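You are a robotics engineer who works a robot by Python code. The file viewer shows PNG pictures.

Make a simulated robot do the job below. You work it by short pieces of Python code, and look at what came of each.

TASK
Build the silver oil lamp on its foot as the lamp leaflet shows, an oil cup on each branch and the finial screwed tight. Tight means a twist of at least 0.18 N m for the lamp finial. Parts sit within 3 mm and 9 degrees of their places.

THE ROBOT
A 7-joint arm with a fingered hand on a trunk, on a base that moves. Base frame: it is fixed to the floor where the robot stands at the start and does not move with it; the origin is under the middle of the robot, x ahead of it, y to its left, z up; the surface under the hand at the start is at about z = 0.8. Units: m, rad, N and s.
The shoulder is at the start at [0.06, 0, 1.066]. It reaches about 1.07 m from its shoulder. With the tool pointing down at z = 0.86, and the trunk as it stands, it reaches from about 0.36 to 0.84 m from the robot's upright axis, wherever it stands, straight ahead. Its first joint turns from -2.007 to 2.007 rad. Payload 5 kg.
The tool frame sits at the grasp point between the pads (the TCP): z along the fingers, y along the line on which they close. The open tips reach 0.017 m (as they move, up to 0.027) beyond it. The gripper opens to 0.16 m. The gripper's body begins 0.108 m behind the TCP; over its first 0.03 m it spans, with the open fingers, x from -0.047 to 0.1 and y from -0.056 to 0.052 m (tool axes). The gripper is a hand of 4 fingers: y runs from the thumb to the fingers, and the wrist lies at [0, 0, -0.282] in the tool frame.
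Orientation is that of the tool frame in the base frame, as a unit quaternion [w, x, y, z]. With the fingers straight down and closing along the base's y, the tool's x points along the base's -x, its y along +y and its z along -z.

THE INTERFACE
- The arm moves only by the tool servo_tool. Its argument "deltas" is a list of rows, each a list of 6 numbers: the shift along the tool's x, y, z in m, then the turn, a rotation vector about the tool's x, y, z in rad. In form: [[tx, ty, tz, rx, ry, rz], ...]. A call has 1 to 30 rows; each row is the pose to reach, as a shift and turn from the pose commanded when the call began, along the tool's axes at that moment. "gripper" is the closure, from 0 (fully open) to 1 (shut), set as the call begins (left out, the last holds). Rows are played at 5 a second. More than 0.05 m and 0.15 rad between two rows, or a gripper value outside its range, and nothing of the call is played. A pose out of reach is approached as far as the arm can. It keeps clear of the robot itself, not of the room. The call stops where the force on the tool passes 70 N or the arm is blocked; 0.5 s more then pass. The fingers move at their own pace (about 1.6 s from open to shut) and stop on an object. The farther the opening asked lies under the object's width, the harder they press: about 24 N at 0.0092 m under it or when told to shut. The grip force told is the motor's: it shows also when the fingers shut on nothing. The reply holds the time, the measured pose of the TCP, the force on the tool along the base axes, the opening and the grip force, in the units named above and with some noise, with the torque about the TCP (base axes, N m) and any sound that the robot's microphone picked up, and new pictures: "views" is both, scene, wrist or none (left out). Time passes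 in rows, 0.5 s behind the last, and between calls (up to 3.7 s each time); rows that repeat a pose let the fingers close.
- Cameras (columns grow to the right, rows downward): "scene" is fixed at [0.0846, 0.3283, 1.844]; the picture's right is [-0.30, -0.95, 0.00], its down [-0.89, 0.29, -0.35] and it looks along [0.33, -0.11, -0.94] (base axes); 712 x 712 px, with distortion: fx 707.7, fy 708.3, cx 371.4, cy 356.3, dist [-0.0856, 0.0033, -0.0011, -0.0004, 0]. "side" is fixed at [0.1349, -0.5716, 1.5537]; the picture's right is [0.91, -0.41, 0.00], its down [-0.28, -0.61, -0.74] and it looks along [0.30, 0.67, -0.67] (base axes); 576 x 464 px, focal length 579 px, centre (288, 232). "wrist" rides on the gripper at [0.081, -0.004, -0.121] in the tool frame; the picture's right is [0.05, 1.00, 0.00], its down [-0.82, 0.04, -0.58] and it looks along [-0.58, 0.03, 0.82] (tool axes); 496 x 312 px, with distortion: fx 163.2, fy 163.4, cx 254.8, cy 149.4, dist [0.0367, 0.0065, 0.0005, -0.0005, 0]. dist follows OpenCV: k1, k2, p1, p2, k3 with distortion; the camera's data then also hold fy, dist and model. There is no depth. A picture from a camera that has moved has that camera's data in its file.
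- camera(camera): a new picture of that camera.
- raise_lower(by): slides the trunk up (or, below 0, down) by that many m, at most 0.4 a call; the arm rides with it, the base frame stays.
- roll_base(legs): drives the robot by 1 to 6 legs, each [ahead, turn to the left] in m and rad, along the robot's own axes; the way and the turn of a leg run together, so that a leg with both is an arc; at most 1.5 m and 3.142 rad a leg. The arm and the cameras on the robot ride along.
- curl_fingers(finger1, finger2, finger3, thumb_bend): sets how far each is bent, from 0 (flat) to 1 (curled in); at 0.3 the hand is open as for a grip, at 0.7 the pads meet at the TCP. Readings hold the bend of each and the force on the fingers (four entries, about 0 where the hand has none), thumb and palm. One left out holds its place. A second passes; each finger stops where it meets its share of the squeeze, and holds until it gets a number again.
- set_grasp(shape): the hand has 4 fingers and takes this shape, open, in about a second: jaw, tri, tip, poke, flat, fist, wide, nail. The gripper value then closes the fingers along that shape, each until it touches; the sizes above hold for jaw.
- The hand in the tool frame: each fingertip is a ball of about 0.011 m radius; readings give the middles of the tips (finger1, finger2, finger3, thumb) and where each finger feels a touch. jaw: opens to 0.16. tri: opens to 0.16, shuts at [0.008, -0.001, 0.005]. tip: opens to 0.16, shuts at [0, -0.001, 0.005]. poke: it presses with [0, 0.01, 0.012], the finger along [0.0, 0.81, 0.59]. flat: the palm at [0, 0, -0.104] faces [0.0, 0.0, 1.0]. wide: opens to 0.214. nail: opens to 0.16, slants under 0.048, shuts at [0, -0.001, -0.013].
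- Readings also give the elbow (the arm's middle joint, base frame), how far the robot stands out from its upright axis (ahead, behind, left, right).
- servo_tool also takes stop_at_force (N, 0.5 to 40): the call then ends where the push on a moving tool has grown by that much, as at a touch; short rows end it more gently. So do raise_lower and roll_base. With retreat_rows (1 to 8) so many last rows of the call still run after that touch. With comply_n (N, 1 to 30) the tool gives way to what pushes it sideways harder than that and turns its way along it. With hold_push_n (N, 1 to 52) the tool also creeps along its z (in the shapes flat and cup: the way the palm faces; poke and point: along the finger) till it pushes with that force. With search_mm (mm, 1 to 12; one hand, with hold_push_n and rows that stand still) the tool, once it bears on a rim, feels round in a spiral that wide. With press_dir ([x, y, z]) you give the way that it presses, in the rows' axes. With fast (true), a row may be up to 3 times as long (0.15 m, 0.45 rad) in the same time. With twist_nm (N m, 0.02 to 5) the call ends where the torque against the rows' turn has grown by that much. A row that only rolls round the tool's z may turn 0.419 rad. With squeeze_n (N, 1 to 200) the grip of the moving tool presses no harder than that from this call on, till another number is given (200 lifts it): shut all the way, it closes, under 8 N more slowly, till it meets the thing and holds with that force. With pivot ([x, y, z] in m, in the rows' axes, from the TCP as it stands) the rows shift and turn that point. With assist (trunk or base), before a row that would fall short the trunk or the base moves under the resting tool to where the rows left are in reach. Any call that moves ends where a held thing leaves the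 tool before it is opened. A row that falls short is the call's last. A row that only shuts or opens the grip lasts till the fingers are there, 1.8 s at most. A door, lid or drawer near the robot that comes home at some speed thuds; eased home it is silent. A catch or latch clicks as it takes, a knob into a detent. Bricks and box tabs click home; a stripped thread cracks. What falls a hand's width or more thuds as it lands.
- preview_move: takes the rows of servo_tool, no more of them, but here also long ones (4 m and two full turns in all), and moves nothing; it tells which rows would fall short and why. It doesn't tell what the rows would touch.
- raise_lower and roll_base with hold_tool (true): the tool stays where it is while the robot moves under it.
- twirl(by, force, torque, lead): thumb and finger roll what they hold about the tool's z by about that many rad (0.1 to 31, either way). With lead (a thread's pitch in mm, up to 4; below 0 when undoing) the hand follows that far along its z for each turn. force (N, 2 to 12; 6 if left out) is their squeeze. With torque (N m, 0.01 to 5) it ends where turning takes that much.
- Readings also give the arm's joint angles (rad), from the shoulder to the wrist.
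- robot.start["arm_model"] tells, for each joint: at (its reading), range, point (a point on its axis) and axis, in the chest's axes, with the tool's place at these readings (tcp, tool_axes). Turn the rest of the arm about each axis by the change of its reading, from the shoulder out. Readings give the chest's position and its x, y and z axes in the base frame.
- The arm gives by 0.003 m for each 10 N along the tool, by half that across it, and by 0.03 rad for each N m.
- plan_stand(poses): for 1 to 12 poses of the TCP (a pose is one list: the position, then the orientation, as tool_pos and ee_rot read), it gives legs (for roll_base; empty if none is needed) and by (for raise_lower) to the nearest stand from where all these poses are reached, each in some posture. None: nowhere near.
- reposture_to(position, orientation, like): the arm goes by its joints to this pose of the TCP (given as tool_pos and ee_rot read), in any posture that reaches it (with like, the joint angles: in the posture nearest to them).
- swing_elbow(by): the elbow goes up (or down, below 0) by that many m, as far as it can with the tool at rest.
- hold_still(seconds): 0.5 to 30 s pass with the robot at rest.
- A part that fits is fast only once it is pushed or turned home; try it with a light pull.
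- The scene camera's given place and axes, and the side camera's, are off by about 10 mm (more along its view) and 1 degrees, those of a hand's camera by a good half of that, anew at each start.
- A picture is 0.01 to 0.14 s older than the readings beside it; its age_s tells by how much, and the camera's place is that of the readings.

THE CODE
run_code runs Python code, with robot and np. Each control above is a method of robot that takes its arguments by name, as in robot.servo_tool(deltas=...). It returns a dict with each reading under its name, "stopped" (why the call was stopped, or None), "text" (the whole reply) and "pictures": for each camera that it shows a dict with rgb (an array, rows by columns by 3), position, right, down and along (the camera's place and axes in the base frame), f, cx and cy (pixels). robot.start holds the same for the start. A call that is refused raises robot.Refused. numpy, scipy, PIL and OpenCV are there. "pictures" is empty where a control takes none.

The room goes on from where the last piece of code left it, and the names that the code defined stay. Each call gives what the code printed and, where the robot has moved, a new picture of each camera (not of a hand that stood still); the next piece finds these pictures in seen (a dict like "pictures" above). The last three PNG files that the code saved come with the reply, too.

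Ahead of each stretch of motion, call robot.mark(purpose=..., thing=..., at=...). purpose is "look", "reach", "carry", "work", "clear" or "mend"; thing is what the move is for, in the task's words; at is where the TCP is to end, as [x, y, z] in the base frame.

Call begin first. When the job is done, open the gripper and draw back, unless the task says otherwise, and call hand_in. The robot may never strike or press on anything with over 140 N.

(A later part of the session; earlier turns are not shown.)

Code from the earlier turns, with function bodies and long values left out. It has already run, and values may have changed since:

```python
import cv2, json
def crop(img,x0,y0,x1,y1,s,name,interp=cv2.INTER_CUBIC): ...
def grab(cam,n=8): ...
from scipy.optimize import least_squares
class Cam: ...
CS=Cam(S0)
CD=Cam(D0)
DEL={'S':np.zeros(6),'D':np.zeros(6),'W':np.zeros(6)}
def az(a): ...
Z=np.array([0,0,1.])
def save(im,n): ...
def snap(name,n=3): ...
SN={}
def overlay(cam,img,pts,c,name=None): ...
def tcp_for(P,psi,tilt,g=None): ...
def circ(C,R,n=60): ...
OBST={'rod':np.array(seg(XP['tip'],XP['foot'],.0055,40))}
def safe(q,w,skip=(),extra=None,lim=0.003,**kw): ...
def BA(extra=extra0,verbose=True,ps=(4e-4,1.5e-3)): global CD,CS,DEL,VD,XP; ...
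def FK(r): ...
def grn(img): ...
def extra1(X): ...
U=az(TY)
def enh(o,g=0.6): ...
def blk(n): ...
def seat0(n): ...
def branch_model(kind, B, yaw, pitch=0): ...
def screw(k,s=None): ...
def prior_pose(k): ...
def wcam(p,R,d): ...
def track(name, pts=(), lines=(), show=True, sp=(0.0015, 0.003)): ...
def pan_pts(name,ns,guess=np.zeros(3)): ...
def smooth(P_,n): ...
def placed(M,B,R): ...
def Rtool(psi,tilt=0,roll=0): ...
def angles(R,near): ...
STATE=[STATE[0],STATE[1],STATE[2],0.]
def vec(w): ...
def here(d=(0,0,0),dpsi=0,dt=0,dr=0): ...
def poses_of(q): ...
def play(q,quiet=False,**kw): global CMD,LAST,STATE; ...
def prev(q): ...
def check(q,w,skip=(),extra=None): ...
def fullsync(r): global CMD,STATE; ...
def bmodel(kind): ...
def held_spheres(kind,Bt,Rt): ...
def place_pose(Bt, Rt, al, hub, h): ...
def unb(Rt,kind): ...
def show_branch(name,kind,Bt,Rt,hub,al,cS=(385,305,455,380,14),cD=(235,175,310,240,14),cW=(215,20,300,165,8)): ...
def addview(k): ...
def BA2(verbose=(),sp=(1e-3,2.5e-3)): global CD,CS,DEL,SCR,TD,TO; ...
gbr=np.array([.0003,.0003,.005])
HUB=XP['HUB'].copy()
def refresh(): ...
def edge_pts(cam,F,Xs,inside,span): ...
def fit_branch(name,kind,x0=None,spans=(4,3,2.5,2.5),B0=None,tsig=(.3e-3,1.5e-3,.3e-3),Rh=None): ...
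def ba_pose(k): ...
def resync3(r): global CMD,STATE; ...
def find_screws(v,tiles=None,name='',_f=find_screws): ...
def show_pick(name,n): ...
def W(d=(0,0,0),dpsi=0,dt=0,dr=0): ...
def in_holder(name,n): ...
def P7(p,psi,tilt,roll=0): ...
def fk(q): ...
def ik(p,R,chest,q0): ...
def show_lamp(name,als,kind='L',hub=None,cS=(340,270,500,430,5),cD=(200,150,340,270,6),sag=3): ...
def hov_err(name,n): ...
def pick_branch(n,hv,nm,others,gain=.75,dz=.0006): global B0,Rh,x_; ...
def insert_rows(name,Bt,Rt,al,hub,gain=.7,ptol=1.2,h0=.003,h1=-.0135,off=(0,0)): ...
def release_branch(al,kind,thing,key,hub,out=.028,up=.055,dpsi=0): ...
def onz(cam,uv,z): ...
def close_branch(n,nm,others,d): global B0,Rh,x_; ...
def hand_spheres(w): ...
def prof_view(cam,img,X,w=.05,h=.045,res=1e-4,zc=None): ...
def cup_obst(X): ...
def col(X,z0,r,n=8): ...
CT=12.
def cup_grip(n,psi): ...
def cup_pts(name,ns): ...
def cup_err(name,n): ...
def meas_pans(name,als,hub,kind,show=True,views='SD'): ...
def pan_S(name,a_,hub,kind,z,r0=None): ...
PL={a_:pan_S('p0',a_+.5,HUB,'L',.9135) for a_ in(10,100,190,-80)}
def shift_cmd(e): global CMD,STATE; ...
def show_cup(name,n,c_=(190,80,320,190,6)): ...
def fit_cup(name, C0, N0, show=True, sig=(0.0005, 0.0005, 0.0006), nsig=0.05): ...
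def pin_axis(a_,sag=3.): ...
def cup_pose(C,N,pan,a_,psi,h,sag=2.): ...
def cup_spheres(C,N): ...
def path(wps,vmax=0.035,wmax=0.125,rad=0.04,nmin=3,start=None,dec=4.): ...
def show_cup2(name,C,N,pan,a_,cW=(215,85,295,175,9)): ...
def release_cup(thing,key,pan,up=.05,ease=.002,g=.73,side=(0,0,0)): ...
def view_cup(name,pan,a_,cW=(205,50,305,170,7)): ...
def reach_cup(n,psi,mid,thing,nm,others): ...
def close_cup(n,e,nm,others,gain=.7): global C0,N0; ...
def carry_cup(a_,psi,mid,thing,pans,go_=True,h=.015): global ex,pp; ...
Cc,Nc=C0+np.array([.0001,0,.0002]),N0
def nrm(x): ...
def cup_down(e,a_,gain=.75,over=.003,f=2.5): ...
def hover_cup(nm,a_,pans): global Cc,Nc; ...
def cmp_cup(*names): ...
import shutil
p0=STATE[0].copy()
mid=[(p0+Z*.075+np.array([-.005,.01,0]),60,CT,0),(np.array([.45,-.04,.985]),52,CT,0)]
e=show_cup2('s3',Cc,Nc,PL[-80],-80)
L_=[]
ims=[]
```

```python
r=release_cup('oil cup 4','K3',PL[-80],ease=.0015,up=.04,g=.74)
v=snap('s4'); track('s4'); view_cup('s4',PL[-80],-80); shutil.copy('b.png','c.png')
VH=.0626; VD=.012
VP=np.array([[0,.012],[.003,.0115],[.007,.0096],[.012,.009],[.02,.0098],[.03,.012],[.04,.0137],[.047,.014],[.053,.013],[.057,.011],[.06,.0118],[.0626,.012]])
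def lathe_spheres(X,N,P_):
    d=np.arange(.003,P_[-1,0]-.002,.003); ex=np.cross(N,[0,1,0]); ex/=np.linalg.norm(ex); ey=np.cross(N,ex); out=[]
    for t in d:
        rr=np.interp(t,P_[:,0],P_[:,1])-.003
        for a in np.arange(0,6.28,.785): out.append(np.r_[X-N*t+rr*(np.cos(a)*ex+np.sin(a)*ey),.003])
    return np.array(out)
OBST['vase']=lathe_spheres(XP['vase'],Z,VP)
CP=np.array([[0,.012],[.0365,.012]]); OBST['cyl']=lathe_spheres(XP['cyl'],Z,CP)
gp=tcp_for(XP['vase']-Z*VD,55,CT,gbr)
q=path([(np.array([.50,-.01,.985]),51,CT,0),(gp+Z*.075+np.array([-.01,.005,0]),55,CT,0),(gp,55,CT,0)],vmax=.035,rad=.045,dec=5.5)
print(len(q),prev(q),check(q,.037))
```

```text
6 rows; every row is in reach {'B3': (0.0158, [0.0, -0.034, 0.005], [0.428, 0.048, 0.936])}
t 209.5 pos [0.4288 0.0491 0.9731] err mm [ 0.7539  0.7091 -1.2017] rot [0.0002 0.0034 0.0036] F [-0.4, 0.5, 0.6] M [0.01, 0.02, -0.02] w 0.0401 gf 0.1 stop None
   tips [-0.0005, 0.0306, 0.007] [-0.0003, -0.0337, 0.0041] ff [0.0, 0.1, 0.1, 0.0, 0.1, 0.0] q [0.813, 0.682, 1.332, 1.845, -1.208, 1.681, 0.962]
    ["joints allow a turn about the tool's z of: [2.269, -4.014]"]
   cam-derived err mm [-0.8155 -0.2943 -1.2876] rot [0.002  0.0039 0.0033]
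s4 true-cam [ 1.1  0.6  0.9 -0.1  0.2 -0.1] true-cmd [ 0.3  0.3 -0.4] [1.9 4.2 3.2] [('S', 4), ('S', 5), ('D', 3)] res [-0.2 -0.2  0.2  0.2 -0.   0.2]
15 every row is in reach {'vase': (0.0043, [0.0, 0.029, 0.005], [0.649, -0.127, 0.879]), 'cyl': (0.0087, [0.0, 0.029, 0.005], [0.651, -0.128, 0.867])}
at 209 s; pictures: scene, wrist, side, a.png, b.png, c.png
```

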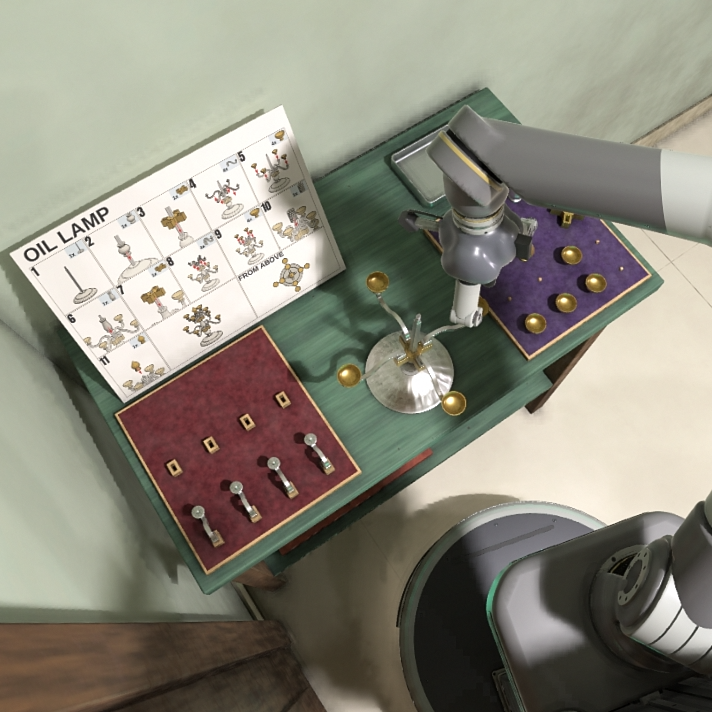

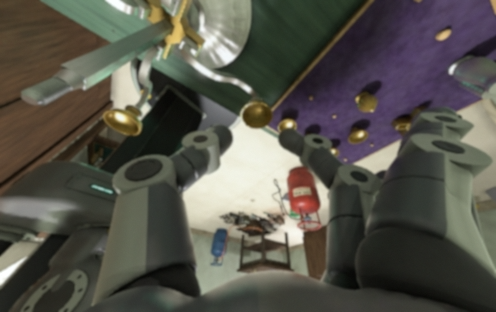

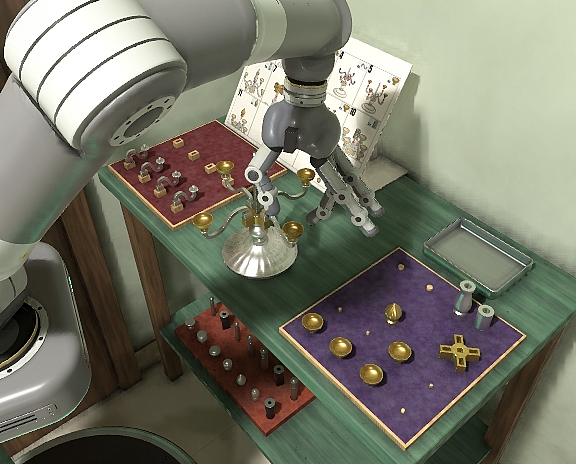

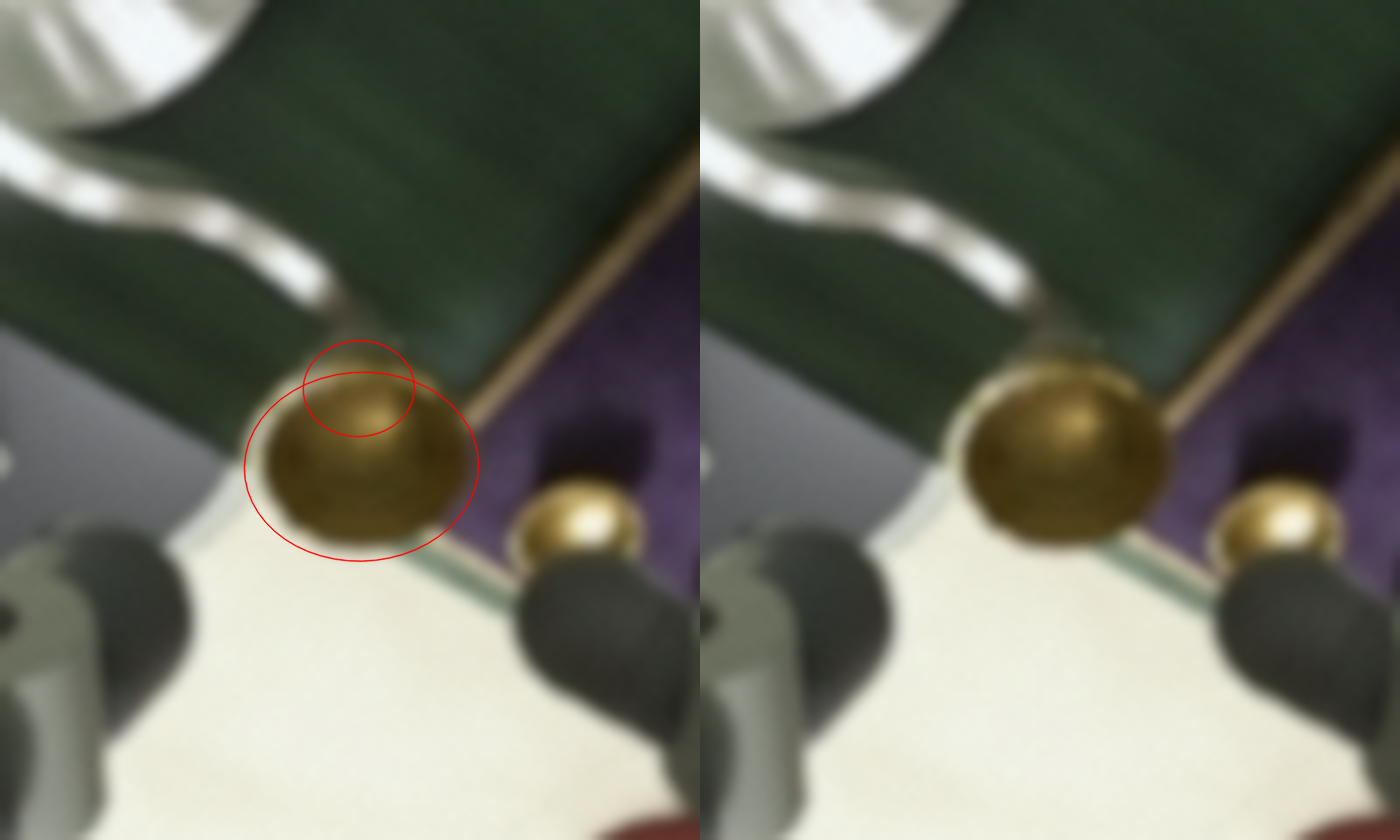

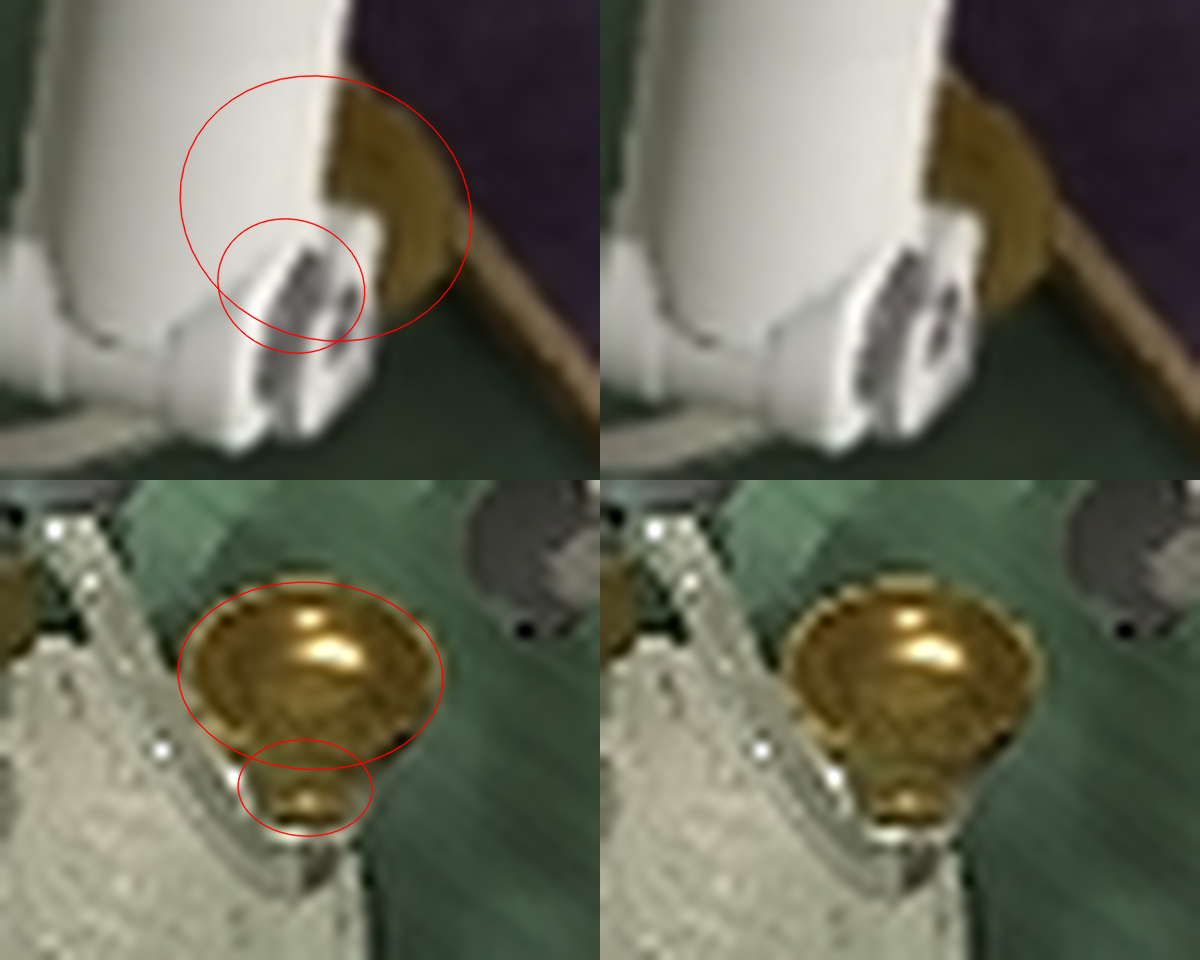

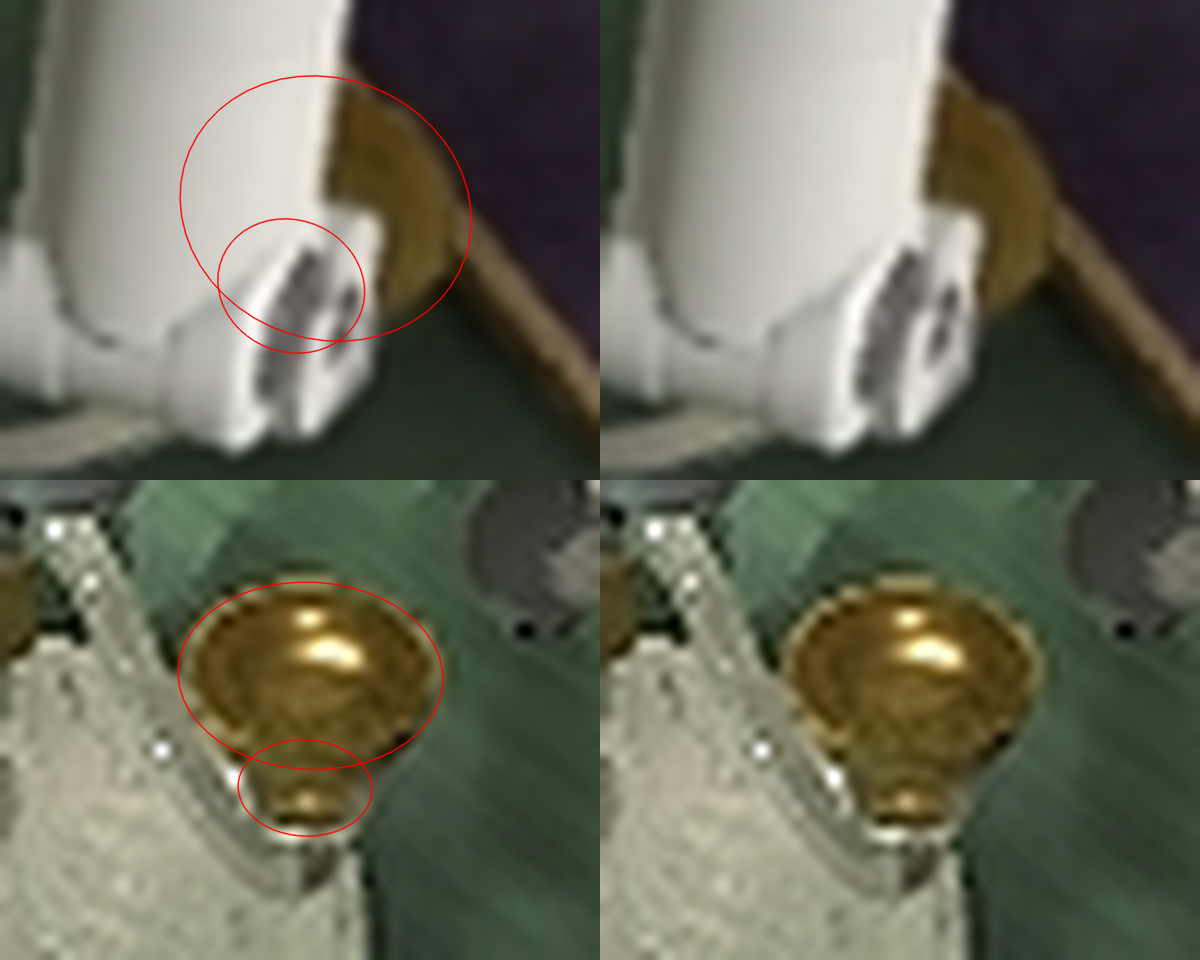

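```python
robot.mark(purpose='reach',thing='vase spacer',at=list(map(float,gp)))
r=safe(q,.040,lim=.003)
v=snap('t0'); track('t0')
def cr(X,n,rr):
    e1=np.cross(n,[0,1,0]); e1/=np.linalg.norm(e1); a=np.linspace(0,2*np.pi,50); return X+rr*(np.cos(a)[:,None]*e1+np.sin(a)[:,None]*np.cross(n,e1))
def lathe_model(cam,X,N,P_,bore=.0058):
    d=X-cam.t; s=np.cross(d,N); s/=np.linalg.norm(s)
    M={'top':cr(X,N,P_[0,1]),'bore':cr(X,N,bore),'bot':cr(X-N*P_[-1,0],N,P_[-1,1])}
    for sg in(1,-1): M['s%d'%sg]=X-N*P_[:,:1]+sg*s*P_[:,1:]
    return M
def show_lathe(name,X,N,P_,rod=False,cW=(215,70,295,175,8),hs=32):
    v=SN[name]; ex_={}
    if rod: ex_={'rod':np.array([XP['tip'],XP['foot']]),'tipc':circ(XP['tip']-Z*.003,.003),'sq':circ(np.r_[XP['tip'][:2],1.004],.0056)}
    save(np.hstack([overlay(v['cw'],v['W']['rgb'],{**lathe_model(v['cw'],X,N,P_),**ex_},cW),overlay(v['cw'],v['W']['rgb'],{},cW)]),'a.png'); o=[]
    for cam,im in((CS,v['S']),(CD,v['D'])):
        u=np.round(cam.proj(X-N*P_[-1,0]*.6)).astype(int); c_=(u[0]-30,u[1]-hs,u[0]+30,u[1]+hs,11)
        o.append(np.hstack([overlay(cam,im['rgb'],{**lathe_model(cam,X,N,P_),**ex_},c_),overlay(cam,im['rgb'],{},c_)]))
    save(np.vstack(o),'b.png')
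show_lathe('t0',XP['vase'],Z,VP); p,R=v['T']; print('err',(p+R@gbr-(XP['vase']-Z*VD))*1e3)
```

```text
15 rows; every row is in reach {'vase': (0.0058, [0.0, 0.03, 0.005], [0.649, -0.127, 0.879]), 'cyl': (0.0084, [0.0, 0.03, 0.005], [0.651, -0.128, 0.867])}
t 212.9 pos [ 0.6503 -0.1291  0.8665] err mm [-0.6023 -1.0058 -0.6938] rot [-0.0054 -0.0024 -0.0042] F [0.6, -0.4, 0.6] M [-0.02, 0.03, -0.01] w 0.0402 gf 0.1 stop None
   tips [-0.0005, 0.0306, 0.007] [-0.0003, -0.0337, 0.0041] ff [0.0, 0.1, 0.0, 0.0, 0.0, 0.0] q [0.513, 1.112, 0.897, 1.037, -1.503, 1.777, 0.344]
    ["joints allow a turn about the tool's z of: [2.618, -3.316]"]
   cam-derived err mm [-0.6314 -2.1741 -0.4544] rot [-0.0043  0.0021 -0.004 ]
t0 true-cam [ 0.3  1.5 -0.3 -1.1  0.4  0.5] true-cmd [-0.3 -0.7 -0.8] [-5.4  2.5 -3.6] [('S', 5), ('D', 3), ('D', 4)] res [ 0.1 -1.5 -0.4  0.1 -0.4  0.5]
err [-0.355  -0.7116 -0.784 ]
at 213 s; pictures: scene, wrist, side, a.png, b.png
```

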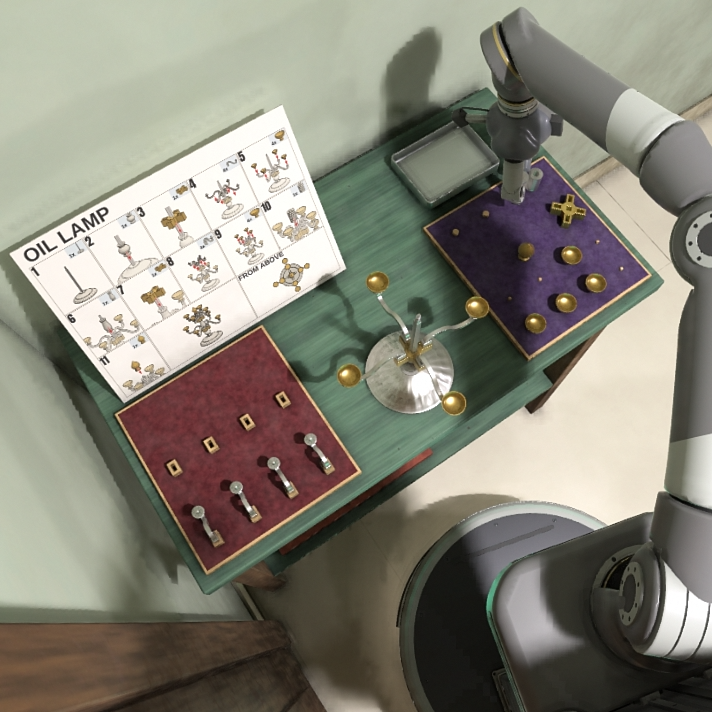

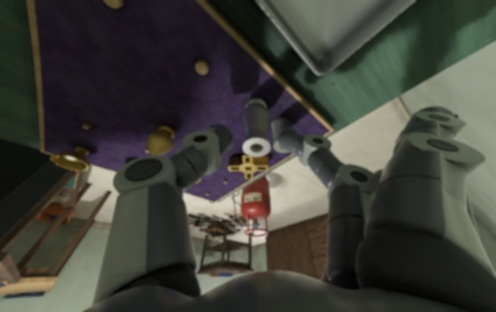

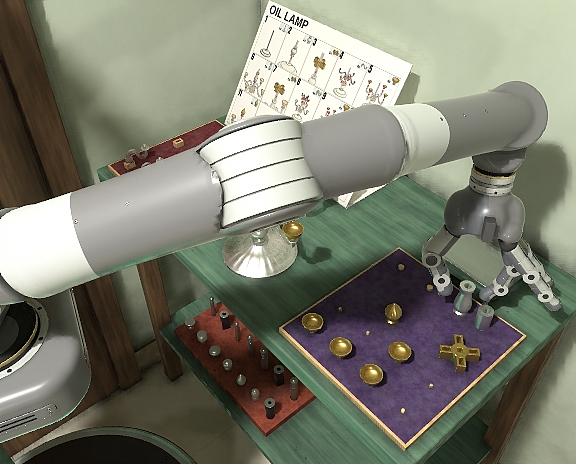

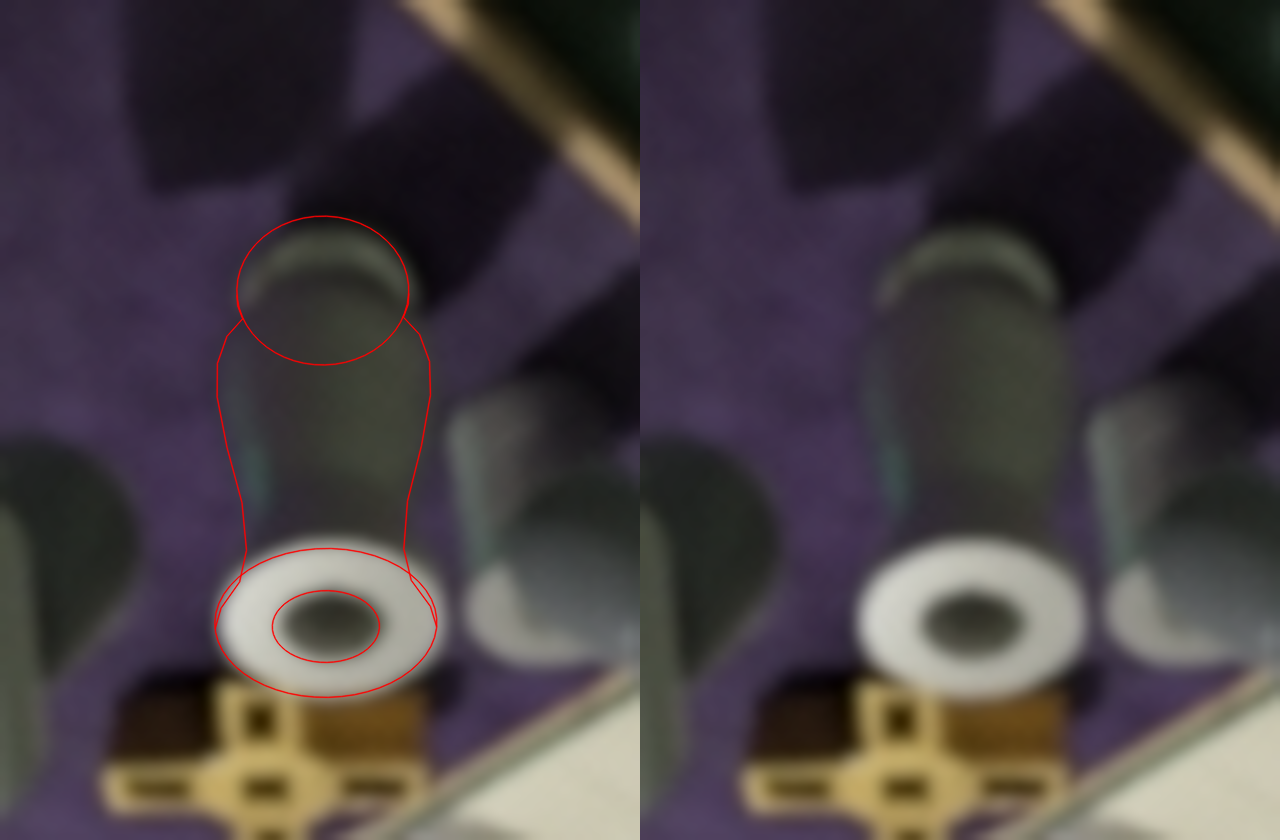

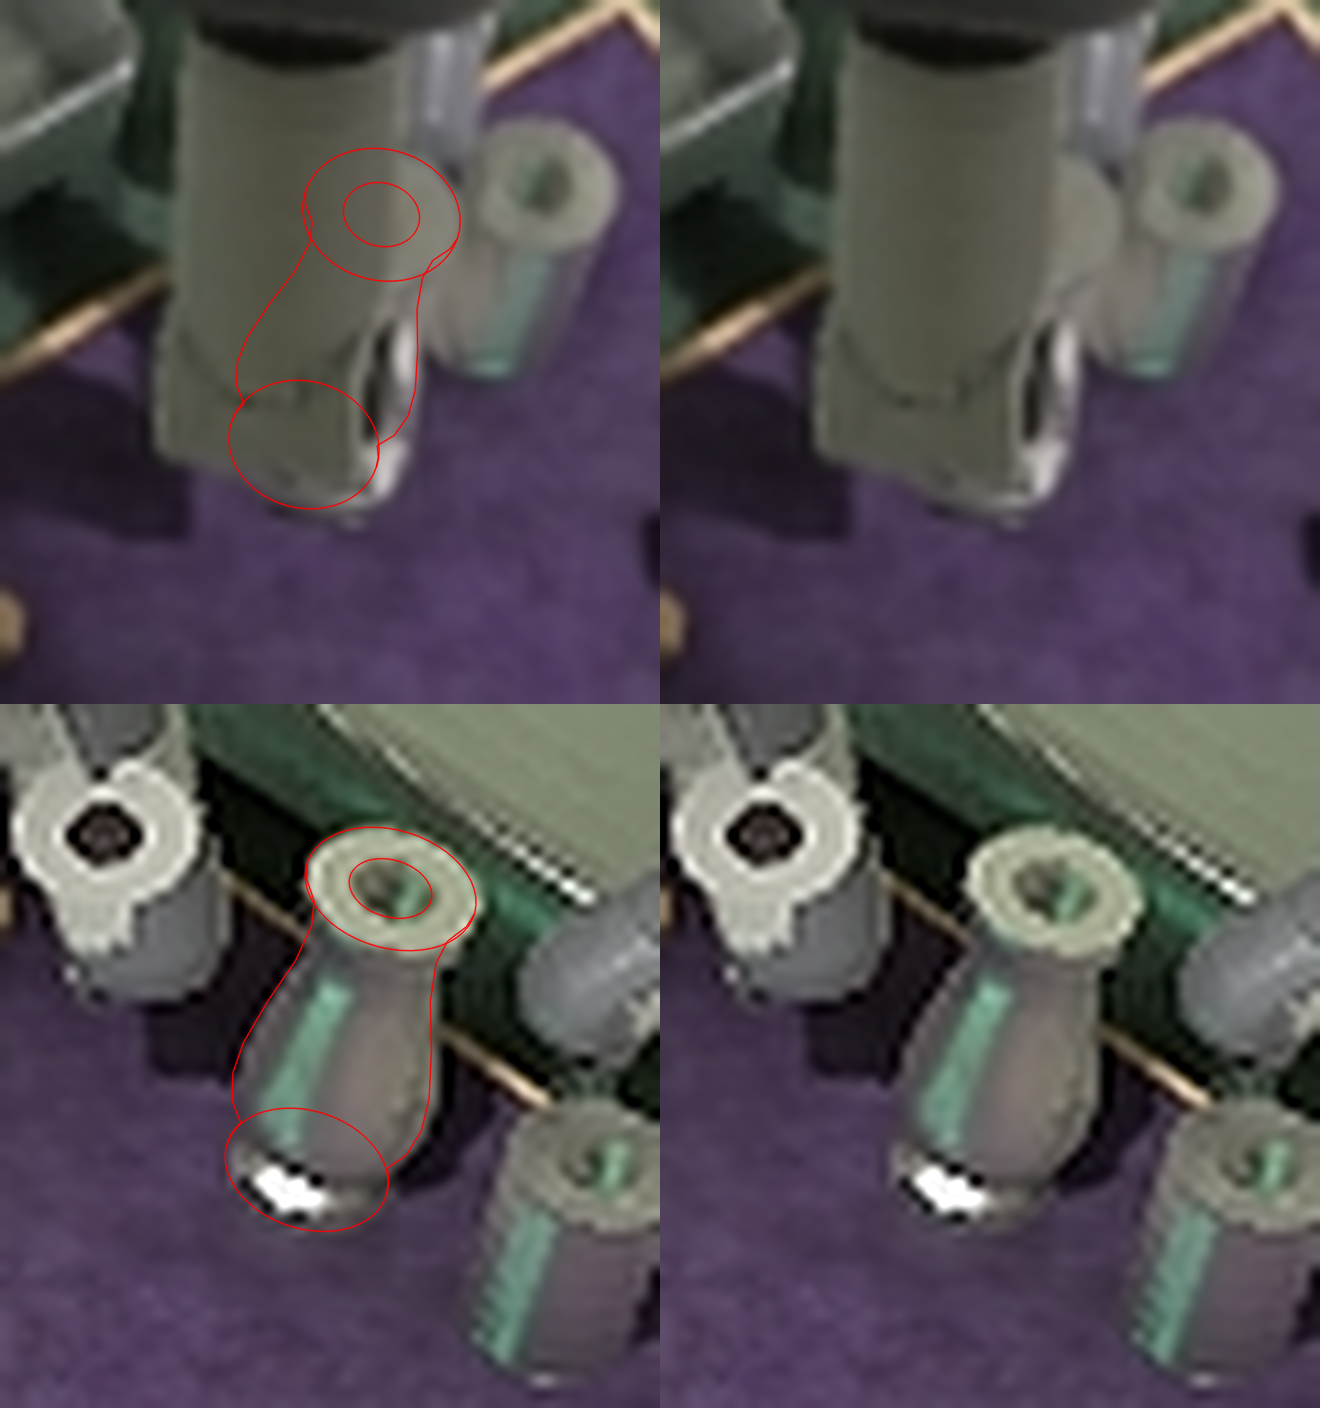

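```python
XP['vase']=XP['vase']+az(-35)*.0005+az(55)*.0003-Z*.0003
r=play([here(az(55)*.001+az(-35)*.0004+Z*.0003)]*7,gripper=1,squeeze_n=15)
v=snap('t1'); track('t1'); show_lathe('t1',XP['vase'],Z,VP)
p,R=v['T']; C0=R.T@(XP['vase']-p); N0=R.T@Z; print(C0*1e3,N0, (C0-N0*VD)*1e3)
```

```text
t 214.8 pos [ 0.6517 -0.1281  0.8672] err mm [-0.1035 -0.5955 -0.2938] rot [-0.0054 -0.0024 -0.0042] F [2.4, -1.4, 0.2] M [-0.04, -0.1, -0.04] w 0.0147 gf 14.9 stop None
   tips [0.0001, 0.0164, 0.0058] [0.0002, -0.0208, 0.0027] ff [0.0, 14.2, 0.0, 0.0, 11.6, 0.1] q [0.511, 1.112, 0.897, 1.037, -1.503, 1.775, 0.346]
    ['mean force: [0.58, -0.66, -0.08]', 'touch: [-, [0.0013, 0.008, 0.0049], -, [-0.0025, -0.0109, -0.0008]]', "joints allow a turn about the tool's z of: [2.618, -3.316]"]
   cam-derived err mm [-0.7394 -1.4481 -0.203 ] rot [-0.0041 -0.0002 -0.0022]
t1 true-cam [ 0.7  1.3 -0.4 -1.2  0.6  0.6] true-cmd [-0.1 -0.1 -0.6] [-5.3  0.4 -1.6] [('S', 5), ('D', 3), ('D', 4)] res [ 0.2 -2.2 -0.5  0.1 -0.5  0.6]
[-2.7943  0.4259 -6.6346] [-0.2123  0.0027 -0.9772] [-0.2463  0.3934  5.0918]
at 215 s; pictures: scene, wrist, side, a.png, b.png
```

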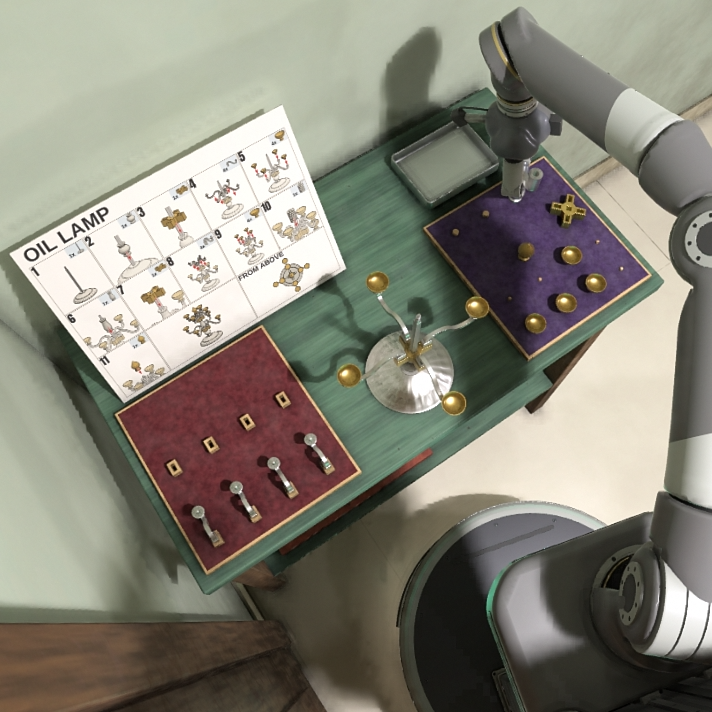

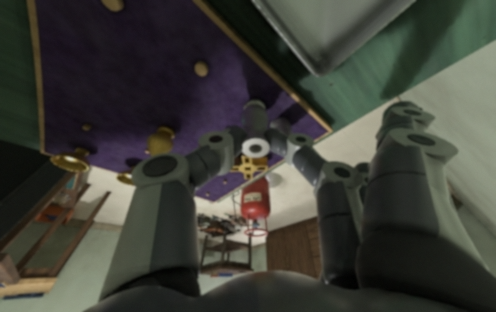

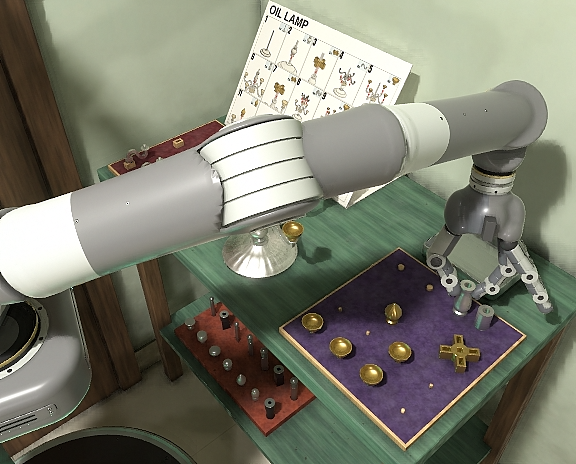

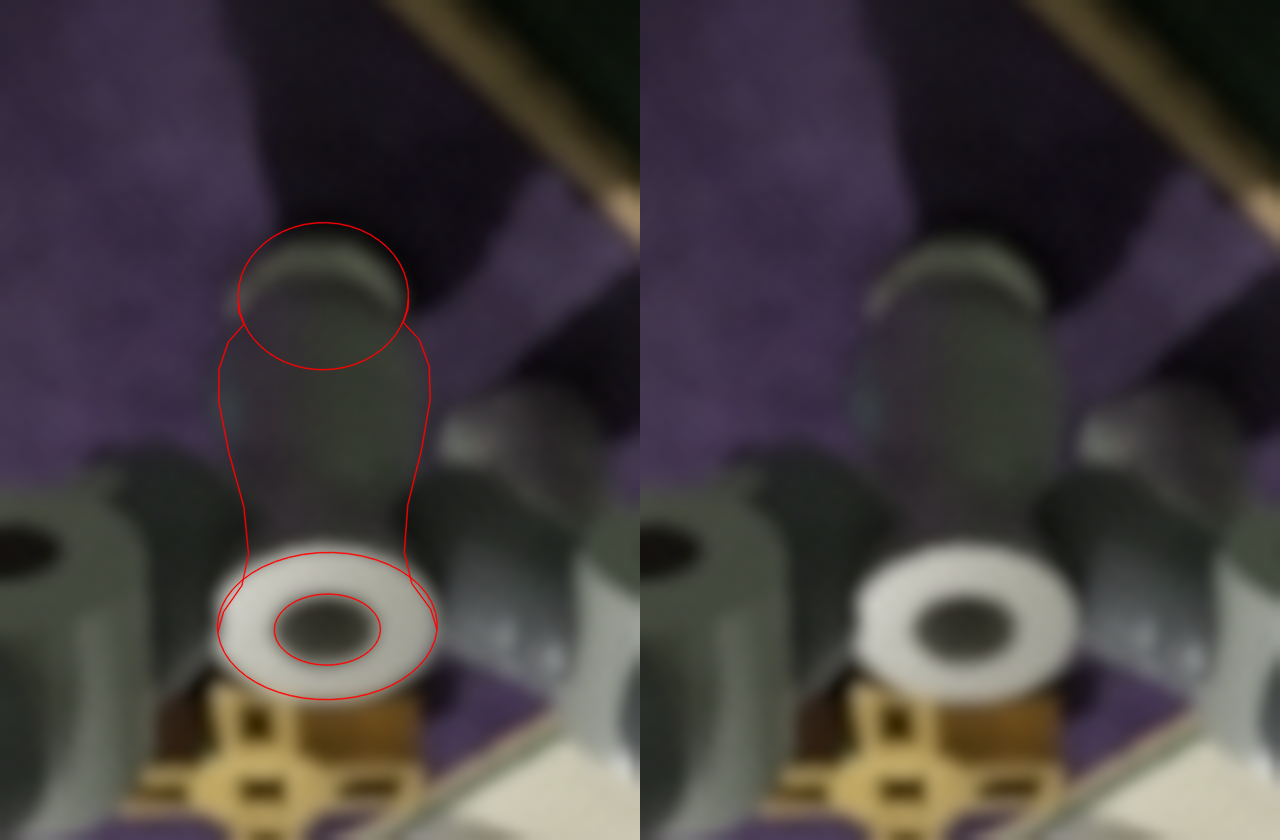

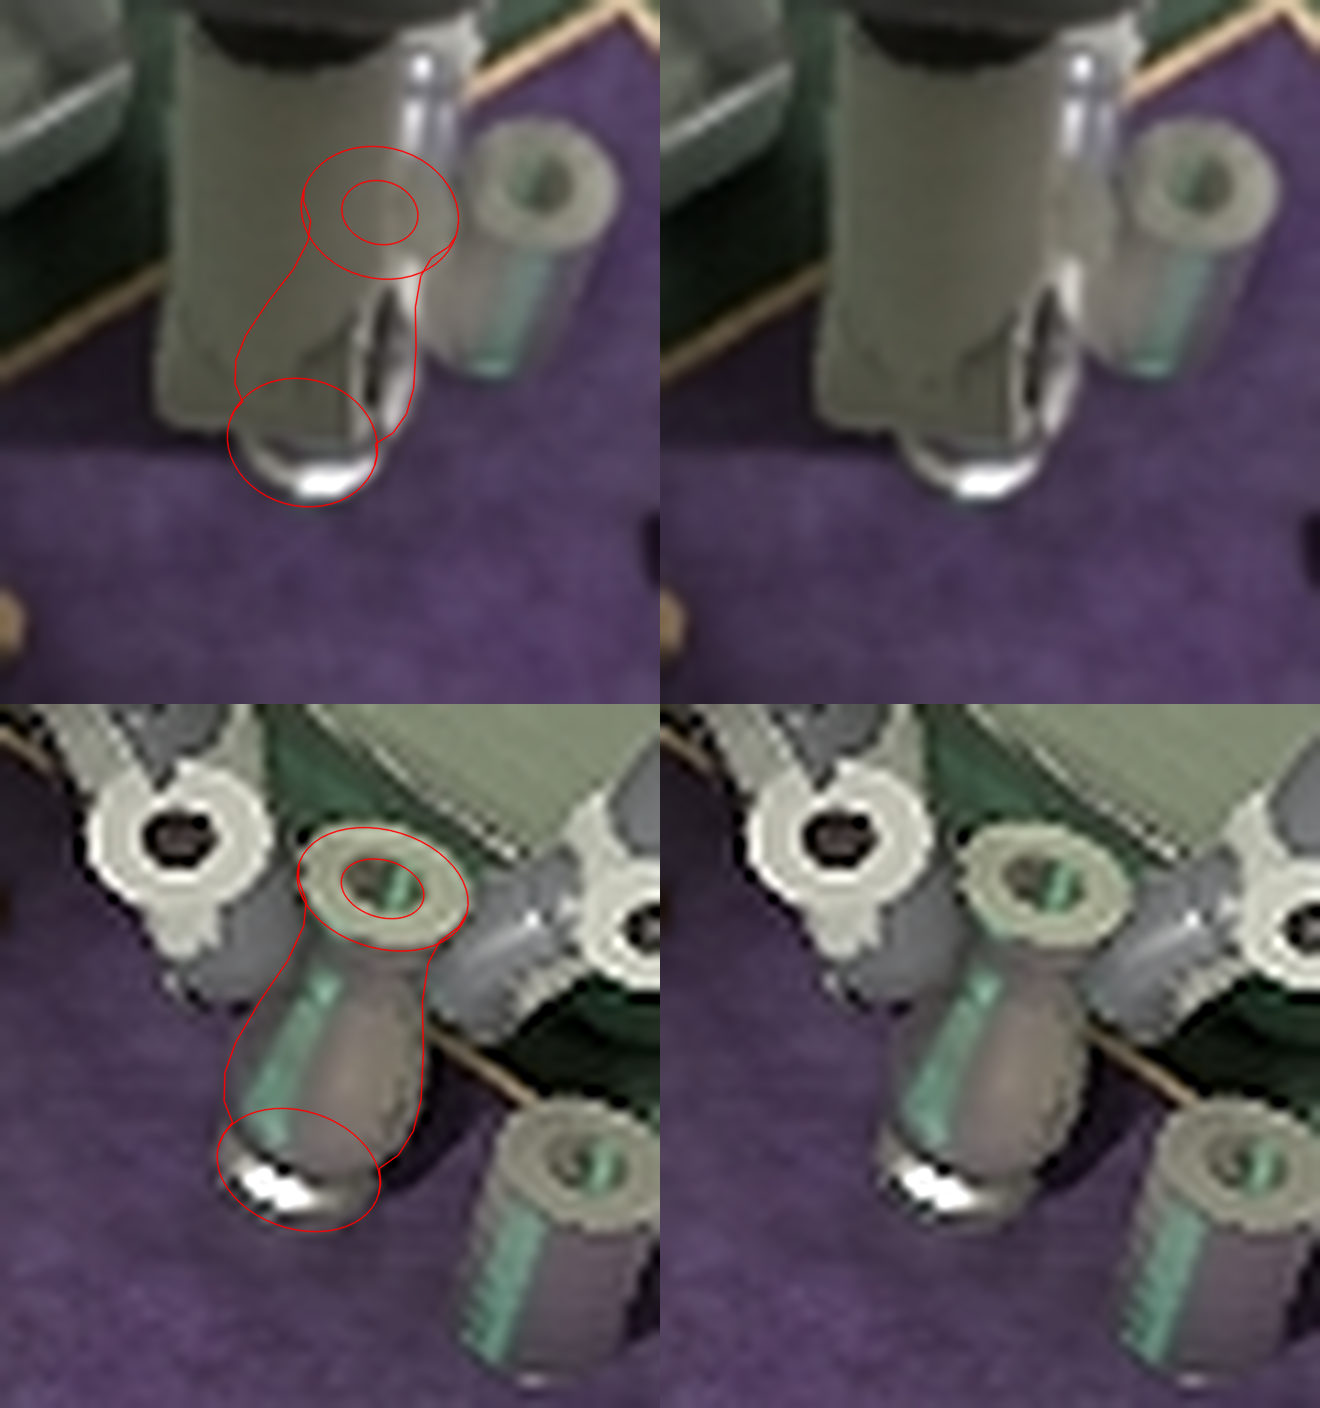

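```python
OBST.pop('vase',None); C0[1]=0.0
def lathe_pose(C,N,L,X,psi):
    o=least_squares(lambda t:Rtool(psi,*t)@N-Z,[CT,0.]).x; R=Rtool(psi,*o)
    return (np.asarray(X)+Z*L-R@C,psi,*o)
TIP=np.array([.4081,.1521,1.025])
pp=lathe_pose(C0,N0,VH,TIP+Z*.009,55); ex=lathe_spheres(C0,N0,VP); print(pp)
p0=STATE[0].copy(); lift=[here(Z*.005),here(Z*.018)]; st=(p0+Z*.018,*STATE[1:])
q=np.vstack([lift,path([(p0+Z*.10+np.array([-.005,.005,0]),55,CT,0),(pp[0]+np.array([.045,-.05,.03]),*pp[1:]),(pp[0]+Z*.025,*pp[1:]),pp],vmax=.035,rad=.05,start=st)])
robot.mark(purpose='carry',thing='vase spacer',at=list(map(float,lathe_pose(C0,N0,VH,HUB,55)[0])))
r=safe(q,.018,extra=ex)
v=snap('t2'); track('t2'); p,R=v['T']; show_lathe('t2',p+R@C0,R@N0,VP,rod=True,hs=36)
```

```text
(array([0.4089, 0.1532, 1.0895]), 55, np.float64(12.259096007804295), np.float64(-0.15511969921281))
20 rows; every row is in reach {'cyl': (0.0148, [0.0, 0.019, 0.005], [0.652, -0.128, 0.872]), 'rod': (0.0069, [0.016, 0.006, 0.051], [0.409, 0.153, 1.09])}
t 219.3 pos [0.4068 0.1536 1.0894] err mm [-2.0739  0.4282 -0.1234] rot [-0.0019  0.001  -0.0017] F [-0.1, -0.2, -1.4] M [0.01, -0.01, 0.0] w 0.014 gf 15.2 stop None
   tips [-0.0002, 0.0145, 0.0061] [-0.0001, -0.0193, 0.0031] ff [0.1, 12.4, 0.1, 0.0, 12.4, 0.0] q [0.567, 0.503, 1.33, 1.646, -1.166, 1.958, 0.801]
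    ['touch: [-, [0.0011, 0.0079, 0.0039], -, [-0.0009, -0.01, 0.0035]]', "joints allow a turn about the tool's z of: [2.269, -3.84]"]
   cam-derived err mm [-2.2424  0.2498  0.7613] rot [ 0.0009  0.0041 -0.0041]
t2 true-cam [-0.   0.6 -0.5 -0.2 -0.3 -0.4] true-cmd [-2.2  0.8  0.3] [ 0.7  3.8 -4.5] [('S', 4), ('S', 5)] res [ 0.  -0.8  0.   0.7]
at 219 s; pictures: scene, wrist, side, a.png, b.png
```

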